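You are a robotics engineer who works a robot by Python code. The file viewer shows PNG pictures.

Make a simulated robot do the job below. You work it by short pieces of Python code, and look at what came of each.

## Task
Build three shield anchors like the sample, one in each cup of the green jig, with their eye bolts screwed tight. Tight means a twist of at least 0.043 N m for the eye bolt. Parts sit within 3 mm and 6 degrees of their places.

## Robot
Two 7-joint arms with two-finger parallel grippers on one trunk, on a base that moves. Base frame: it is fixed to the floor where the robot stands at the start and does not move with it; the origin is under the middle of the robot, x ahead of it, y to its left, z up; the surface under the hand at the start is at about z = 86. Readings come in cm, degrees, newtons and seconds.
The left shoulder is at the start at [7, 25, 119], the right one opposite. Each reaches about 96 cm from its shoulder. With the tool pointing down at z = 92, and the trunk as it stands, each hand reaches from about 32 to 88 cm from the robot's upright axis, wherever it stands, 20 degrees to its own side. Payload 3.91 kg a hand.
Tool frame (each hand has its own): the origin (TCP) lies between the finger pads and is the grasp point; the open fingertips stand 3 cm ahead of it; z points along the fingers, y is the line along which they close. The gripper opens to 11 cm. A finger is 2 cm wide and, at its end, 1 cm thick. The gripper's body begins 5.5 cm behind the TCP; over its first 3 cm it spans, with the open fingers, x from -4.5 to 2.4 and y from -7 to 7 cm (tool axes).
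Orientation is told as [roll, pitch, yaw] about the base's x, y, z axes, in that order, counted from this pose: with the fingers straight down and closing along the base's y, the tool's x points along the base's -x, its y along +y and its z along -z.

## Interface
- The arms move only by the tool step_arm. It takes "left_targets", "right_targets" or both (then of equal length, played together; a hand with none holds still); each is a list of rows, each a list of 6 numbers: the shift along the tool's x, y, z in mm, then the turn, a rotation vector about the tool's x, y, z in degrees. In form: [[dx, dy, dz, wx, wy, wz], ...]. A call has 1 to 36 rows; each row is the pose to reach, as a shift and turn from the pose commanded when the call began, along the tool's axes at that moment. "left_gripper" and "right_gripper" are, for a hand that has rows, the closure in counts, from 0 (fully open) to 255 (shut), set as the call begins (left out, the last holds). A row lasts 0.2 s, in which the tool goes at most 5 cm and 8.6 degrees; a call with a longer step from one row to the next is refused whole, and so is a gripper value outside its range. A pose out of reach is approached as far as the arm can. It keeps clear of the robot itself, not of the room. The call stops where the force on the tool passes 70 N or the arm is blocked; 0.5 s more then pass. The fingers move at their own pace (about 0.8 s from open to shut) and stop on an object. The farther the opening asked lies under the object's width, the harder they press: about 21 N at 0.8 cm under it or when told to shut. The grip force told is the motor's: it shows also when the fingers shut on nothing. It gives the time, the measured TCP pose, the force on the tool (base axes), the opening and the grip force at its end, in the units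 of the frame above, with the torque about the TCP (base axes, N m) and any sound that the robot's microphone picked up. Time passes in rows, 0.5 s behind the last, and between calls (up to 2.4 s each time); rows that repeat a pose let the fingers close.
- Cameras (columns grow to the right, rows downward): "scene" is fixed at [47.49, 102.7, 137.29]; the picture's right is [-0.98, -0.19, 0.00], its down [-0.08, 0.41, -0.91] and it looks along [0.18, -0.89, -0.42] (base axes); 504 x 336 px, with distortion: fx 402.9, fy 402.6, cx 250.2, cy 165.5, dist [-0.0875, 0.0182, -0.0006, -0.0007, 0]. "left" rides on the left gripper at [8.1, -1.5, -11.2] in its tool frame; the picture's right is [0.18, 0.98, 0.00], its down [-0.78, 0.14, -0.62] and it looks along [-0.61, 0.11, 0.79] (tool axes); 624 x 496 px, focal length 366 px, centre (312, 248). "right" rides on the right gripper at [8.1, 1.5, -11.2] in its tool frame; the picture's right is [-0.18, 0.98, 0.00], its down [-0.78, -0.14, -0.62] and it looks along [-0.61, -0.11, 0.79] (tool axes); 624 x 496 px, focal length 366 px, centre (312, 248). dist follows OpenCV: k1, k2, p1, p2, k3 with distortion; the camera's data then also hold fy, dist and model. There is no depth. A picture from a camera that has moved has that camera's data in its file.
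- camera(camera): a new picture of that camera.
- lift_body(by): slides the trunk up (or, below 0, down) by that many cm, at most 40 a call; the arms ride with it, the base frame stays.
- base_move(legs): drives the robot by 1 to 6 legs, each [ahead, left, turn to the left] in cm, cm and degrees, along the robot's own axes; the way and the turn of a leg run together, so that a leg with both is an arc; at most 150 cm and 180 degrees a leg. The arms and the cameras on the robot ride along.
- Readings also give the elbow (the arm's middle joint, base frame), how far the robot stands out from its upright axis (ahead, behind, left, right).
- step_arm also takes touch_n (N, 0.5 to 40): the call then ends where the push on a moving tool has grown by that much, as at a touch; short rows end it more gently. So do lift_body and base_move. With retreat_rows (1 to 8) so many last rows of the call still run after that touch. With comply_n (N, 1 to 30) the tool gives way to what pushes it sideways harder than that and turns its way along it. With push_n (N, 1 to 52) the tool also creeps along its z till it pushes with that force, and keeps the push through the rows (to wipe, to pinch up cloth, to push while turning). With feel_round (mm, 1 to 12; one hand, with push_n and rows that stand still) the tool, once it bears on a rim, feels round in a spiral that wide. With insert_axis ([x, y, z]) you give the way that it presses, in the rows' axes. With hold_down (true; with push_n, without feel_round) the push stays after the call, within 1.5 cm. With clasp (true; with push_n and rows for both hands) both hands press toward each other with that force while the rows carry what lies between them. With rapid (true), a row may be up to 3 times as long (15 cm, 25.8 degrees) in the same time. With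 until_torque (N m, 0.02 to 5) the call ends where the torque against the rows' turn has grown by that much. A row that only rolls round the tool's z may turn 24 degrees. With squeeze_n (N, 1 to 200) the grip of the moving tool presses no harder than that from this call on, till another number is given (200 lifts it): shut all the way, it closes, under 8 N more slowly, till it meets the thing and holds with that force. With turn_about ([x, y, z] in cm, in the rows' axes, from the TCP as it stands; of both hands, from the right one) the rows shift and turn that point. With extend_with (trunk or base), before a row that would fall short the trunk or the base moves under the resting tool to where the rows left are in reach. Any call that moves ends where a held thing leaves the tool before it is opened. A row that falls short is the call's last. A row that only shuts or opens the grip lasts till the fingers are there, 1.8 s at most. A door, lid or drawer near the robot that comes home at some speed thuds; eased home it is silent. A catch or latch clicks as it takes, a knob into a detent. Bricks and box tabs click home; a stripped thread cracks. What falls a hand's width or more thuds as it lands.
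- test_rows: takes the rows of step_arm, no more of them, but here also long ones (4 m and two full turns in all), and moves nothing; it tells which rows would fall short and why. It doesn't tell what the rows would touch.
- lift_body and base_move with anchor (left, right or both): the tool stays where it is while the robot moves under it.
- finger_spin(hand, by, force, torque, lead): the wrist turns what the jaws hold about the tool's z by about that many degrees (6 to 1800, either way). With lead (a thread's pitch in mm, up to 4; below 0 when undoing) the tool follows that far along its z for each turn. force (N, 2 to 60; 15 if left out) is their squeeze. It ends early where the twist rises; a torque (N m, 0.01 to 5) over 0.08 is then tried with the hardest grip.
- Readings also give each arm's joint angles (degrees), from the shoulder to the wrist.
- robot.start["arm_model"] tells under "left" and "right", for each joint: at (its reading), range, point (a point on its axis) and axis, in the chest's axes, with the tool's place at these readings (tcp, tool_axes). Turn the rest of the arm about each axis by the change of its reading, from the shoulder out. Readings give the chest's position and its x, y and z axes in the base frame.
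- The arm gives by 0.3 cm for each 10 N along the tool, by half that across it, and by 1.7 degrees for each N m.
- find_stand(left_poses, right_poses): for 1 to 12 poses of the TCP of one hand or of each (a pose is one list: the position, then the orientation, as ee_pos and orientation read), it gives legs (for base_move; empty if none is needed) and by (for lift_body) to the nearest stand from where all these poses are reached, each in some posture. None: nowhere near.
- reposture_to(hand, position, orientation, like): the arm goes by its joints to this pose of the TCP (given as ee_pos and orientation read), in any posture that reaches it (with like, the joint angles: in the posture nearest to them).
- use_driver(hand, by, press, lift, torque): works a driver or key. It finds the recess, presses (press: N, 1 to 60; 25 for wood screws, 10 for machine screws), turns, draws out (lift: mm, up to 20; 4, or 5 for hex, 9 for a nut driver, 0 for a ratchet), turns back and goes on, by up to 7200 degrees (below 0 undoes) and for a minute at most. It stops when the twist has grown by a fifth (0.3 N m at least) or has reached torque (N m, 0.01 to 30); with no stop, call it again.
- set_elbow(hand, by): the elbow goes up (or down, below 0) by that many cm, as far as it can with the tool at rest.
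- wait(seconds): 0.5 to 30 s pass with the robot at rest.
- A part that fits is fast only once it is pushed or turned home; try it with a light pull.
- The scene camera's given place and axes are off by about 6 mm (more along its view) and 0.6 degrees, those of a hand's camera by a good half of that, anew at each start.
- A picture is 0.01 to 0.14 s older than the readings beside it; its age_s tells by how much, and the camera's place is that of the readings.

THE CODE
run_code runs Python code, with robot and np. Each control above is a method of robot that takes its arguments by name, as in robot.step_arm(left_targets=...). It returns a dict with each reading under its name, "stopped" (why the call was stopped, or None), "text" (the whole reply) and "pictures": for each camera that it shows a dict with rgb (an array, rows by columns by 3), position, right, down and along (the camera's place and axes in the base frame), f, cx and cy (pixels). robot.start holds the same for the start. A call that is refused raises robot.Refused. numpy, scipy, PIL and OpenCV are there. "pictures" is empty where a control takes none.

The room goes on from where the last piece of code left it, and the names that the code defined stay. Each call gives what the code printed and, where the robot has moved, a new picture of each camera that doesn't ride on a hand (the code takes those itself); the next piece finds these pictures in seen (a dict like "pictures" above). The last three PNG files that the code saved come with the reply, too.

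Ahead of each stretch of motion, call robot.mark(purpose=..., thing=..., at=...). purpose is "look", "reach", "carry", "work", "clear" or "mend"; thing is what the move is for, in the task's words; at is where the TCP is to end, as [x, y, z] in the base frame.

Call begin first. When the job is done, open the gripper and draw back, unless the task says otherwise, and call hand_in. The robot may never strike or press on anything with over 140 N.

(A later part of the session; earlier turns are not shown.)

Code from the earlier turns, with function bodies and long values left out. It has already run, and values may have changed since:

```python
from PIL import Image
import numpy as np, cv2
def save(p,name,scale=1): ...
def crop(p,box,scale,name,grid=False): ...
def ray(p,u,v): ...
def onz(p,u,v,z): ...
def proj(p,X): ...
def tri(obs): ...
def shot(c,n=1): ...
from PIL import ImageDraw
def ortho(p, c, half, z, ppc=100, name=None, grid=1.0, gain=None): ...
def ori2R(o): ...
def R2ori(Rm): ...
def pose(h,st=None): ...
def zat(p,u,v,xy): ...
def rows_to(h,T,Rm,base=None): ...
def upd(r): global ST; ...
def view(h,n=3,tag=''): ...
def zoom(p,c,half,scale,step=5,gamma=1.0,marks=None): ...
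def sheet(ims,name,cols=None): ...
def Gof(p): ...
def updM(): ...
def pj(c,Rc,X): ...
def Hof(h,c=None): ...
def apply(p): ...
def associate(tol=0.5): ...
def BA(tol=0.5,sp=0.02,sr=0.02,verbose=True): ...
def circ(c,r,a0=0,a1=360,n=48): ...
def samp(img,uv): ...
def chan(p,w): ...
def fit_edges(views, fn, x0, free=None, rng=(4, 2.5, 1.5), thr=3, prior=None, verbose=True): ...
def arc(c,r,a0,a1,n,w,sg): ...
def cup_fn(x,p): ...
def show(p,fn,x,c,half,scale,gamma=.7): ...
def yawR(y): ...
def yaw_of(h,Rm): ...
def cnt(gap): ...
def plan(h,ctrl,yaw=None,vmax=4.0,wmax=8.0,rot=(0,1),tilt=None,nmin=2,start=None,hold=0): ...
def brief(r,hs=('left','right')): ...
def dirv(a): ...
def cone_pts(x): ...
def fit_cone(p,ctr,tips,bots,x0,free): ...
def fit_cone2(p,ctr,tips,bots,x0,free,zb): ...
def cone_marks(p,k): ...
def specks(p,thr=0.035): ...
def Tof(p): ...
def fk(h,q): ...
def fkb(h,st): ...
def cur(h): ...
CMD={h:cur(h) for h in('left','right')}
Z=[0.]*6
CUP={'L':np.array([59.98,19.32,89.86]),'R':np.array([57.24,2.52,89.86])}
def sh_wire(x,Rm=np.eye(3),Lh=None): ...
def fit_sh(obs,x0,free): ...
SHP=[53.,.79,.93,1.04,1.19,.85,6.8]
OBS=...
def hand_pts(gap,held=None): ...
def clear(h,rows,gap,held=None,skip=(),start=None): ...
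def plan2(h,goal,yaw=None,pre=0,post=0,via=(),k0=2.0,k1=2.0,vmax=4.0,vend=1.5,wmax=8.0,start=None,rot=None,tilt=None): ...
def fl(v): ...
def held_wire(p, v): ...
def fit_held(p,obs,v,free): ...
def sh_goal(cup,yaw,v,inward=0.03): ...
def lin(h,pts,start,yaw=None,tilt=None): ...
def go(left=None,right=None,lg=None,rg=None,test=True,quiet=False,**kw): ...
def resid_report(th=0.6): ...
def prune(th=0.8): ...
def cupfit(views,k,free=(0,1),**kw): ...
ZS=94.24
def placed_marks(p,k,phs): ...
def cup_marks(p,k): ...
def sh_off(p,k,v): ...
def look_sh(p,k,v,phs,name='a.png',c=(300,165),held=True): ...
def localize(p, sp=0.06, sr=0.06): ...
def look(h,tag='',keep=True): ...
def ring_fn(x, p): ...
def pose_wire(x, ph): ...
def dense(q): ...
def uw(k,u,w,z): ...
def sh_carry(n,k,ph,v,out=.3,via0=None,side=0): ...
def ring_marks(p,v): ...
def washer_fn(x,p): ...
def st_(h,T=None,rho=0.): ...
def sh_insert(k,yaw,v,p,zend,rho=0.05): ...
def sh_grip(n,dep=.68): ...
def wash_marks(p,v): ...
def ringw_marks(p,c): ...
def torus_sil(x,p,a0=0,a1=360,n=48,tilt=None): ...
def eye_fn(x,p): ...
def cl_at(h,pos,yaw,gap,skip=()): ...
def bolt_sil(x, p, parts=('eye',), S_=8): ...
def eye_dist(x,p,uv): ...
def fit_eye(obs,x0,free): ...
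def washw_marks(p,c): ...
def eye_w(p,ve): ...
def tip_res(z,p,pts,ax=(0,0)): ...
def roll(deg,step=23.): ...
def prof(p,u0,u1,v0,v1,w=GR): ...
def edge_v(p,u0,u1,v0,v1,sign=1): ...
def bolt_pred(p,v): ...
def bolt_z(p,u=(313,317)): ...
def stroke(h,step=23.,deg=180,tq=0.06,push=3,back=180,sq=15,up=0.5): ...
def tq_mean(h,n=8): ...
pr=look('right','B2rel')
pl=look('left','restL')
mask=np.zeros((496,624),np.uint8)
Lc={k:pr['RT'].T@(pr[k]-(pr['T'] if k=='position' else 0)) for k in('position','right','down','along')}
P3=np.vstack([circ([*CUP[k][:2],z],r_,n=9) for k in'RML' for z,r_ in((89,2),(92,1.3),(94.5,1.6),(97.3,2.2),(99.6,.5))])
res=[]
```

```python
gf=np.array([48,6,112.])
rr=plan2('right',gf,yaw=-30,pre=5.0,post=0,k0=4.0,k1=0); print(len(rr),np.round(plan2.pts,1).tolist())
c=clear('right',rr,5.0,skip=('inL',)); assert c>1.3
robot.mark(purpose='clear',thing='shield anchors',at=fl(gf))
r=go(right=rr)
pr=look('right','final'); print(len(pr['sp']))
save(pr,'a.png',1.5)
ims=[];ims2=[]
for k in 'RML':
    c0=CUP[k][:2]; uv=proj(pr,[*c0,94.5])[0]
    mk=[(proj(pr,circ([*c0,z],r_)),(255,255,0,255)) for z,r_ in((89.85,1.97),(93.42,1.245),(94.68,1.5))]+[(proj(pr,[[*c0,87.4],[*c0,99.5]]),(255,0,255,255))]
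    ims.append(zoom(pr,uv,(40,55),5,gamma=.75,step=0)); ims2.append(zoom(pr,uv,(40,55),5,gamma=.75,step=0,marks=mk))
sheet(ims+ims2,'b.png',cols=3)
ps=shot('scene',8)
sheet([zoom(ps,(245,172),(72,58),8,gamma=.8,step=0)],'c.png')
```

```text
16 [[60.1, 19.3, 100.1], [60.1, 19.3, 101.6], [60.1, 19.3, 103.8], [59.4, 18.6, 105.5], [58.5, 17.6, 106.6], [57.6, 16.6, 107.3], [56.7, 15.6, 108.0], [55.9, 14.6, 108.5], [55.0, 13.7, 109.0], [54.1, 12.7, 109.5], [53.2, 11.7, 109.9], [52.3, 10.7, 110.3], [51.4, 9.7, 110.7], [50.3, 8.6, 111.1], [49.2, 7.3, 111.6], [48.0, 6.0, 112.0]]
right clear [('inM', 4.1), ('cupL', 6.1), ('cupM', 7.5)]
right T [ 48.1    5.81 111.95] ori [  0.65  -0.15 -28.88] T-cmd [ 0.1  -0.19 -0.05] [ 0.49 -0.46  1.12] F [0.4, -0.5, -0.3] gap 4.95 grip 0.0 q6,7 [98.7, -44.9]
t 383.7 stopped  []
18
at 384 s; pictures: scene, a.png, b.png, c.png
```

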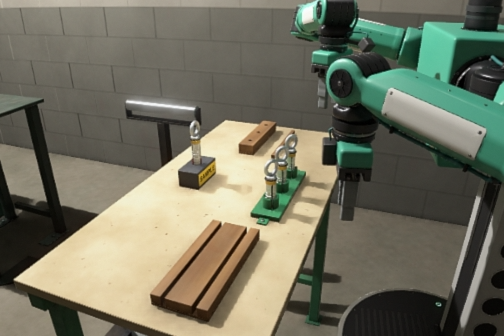

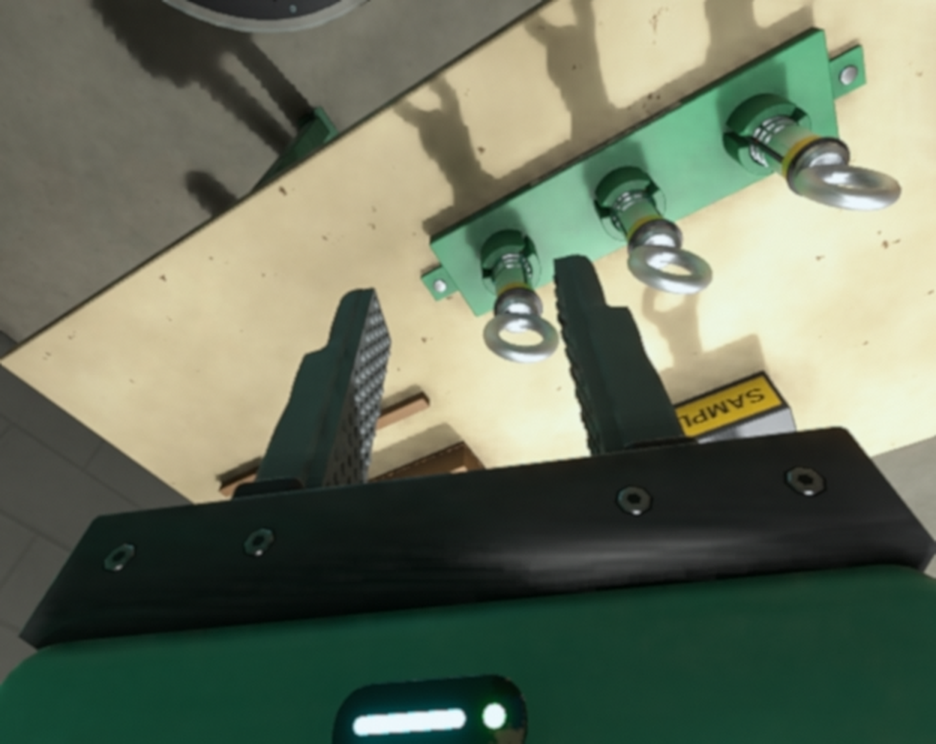

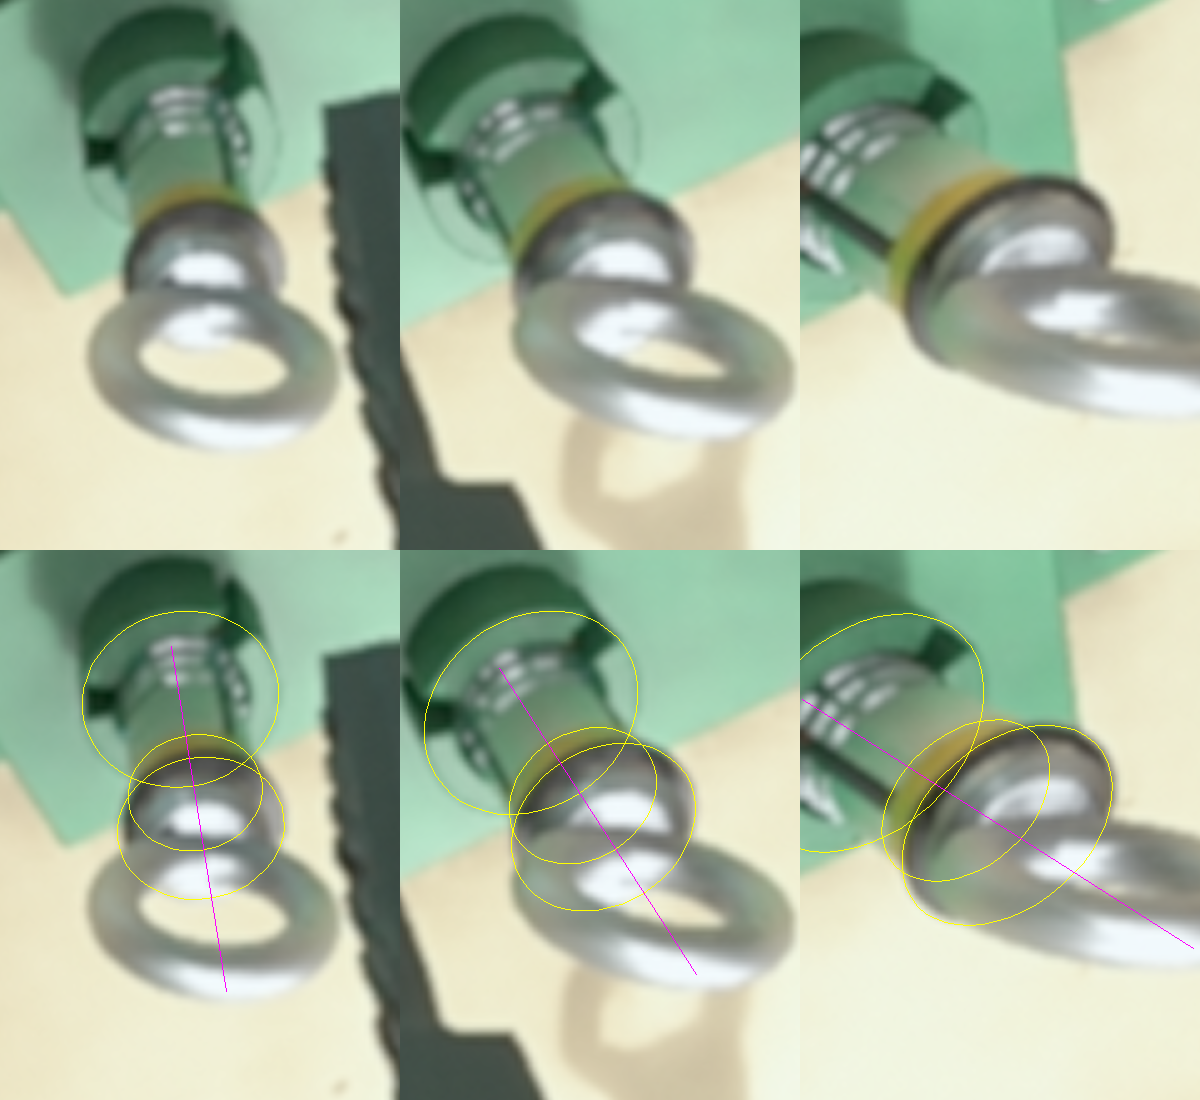

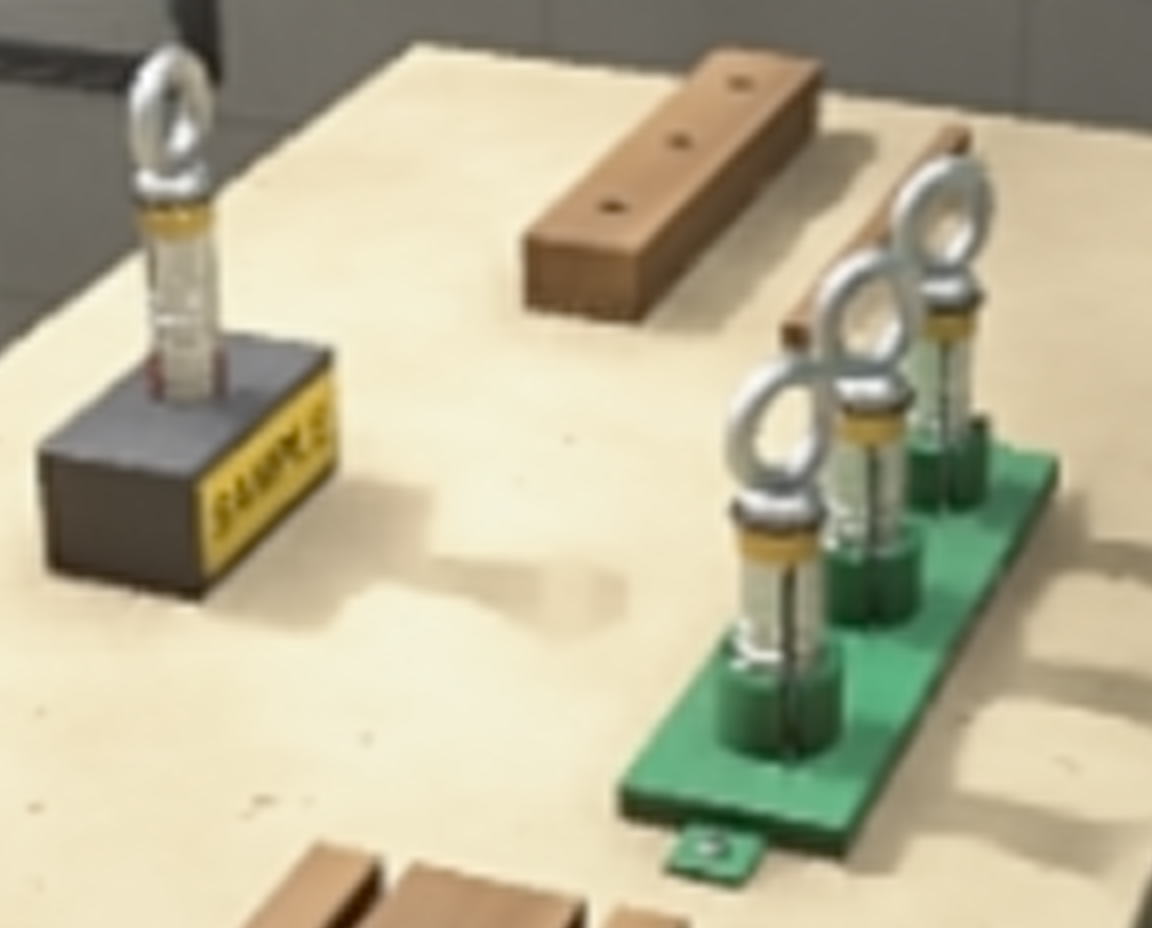

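```python
print(SHP)
pa=dict(pr); pa['rgb']=shot('right',10)['rgb']
def unroll(p,k,a0,a1,R_=None,z0=89.9,z1=93.5,s=6):
    R_=R_ or SHP[4]
    A,Zz=np.meshgrid(np.radians(np.arange(a0,a1,1/s)),np.arange(z1,z0,-R_*np.radians(1/s)))
    X=np.stack([CUP[k][0]+R_*np.cos(A),CUP[k][1]+R_*np.sin(A),Zz],-1); uv=proj(p,X.reshape(-1,3)).reshape(*A.shape,2).astype(np.float32)
    im=cv2.remap(np.asarray(p['rgb']).astype(np.float32),uv[...,0],uv[...,1],cv2.INTER_CUBIC)
    im=Image.fromarray((255*(np.clip(im,0,255)/255)**.75).astype(np.uint8)); d=ImageDraw.Draw(im,'RGBA')
    for g_ in(-9.2,110.8,230.8,350.8):
        for e in(-(60-SHP[0]),60-SHP[0]):
            x=(g_+e-a0)*s; d.line([(x,0),(x,im.height)],fill=(255,0,255,160))
    return im
for k in'RML': print(k,np.degrees(np.arctan2(*(pa['position'][:2]-CUP[k][:2])[::-1]))%360)
sheet([unroll(pa,'R',80,260,s=2.5),unroll(pa,'M',90,270,s=2.5),unroll(pa,'L',120,300,s=2.5)],'a.png')
uv=proj(pa,[*CUP['L'][:2],91.5])[0]
sheet([zoom(pa,uv,(36,34),14,gamma=.75,step=0,marks=[(proj(pa,w),(255,0,255,200)) for ph in(170.8,290.8) for w in sh_wire([*CUP['L'][:2],ZS,ph,*SHP])[5:]])],'b.png')
```

```text
[53.0, 0.79, 0.93, 1.04, 1.19, 0.85, 6.87]
R 151.92562931378248
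M 179.96094468413162
L 204.38106846168924
at 384 s; pictures: a.png, b.png
```

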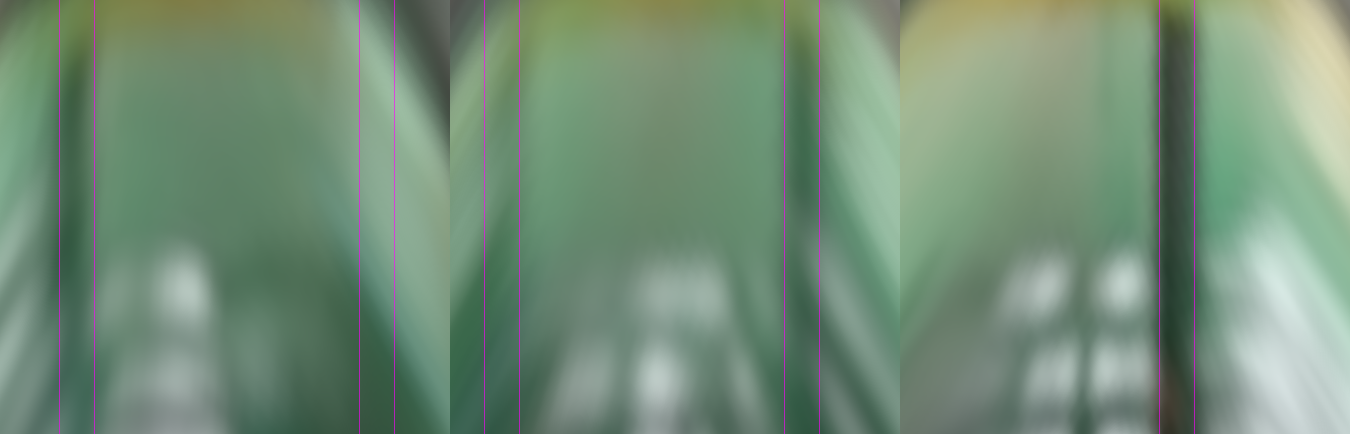

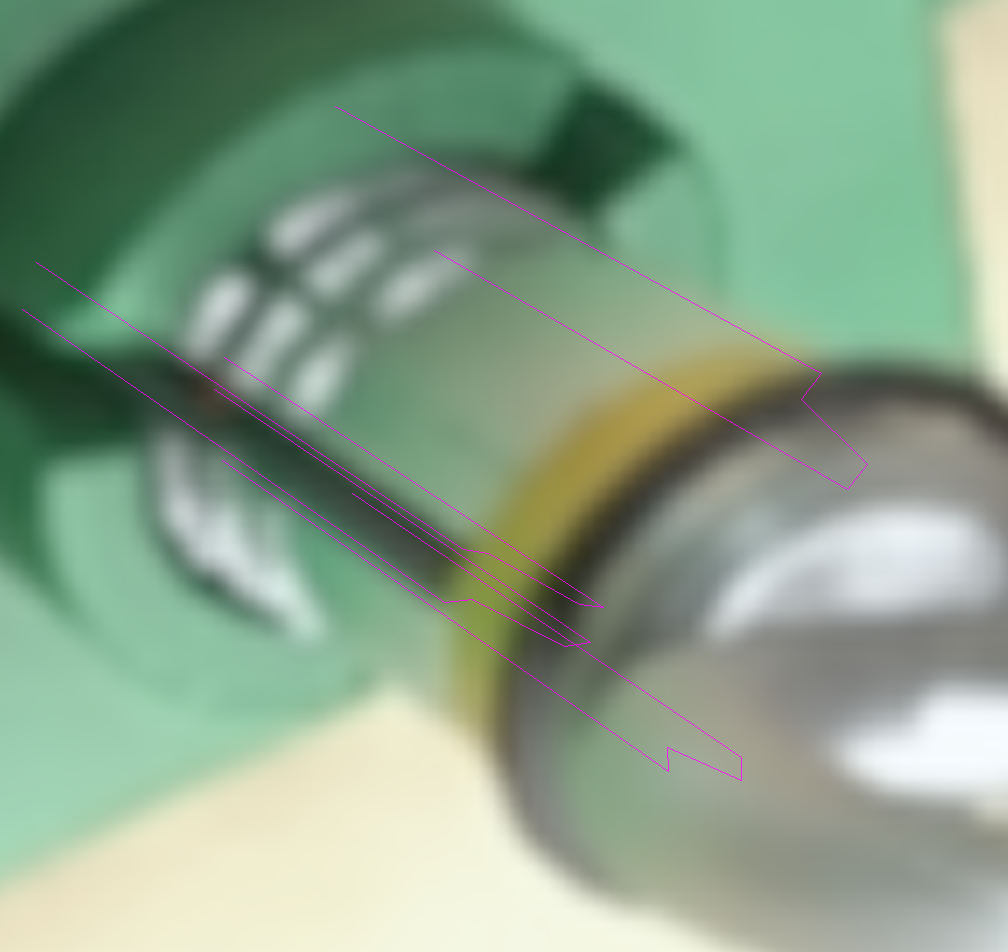

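Request:
hand_in()

```text
Handed in.
```

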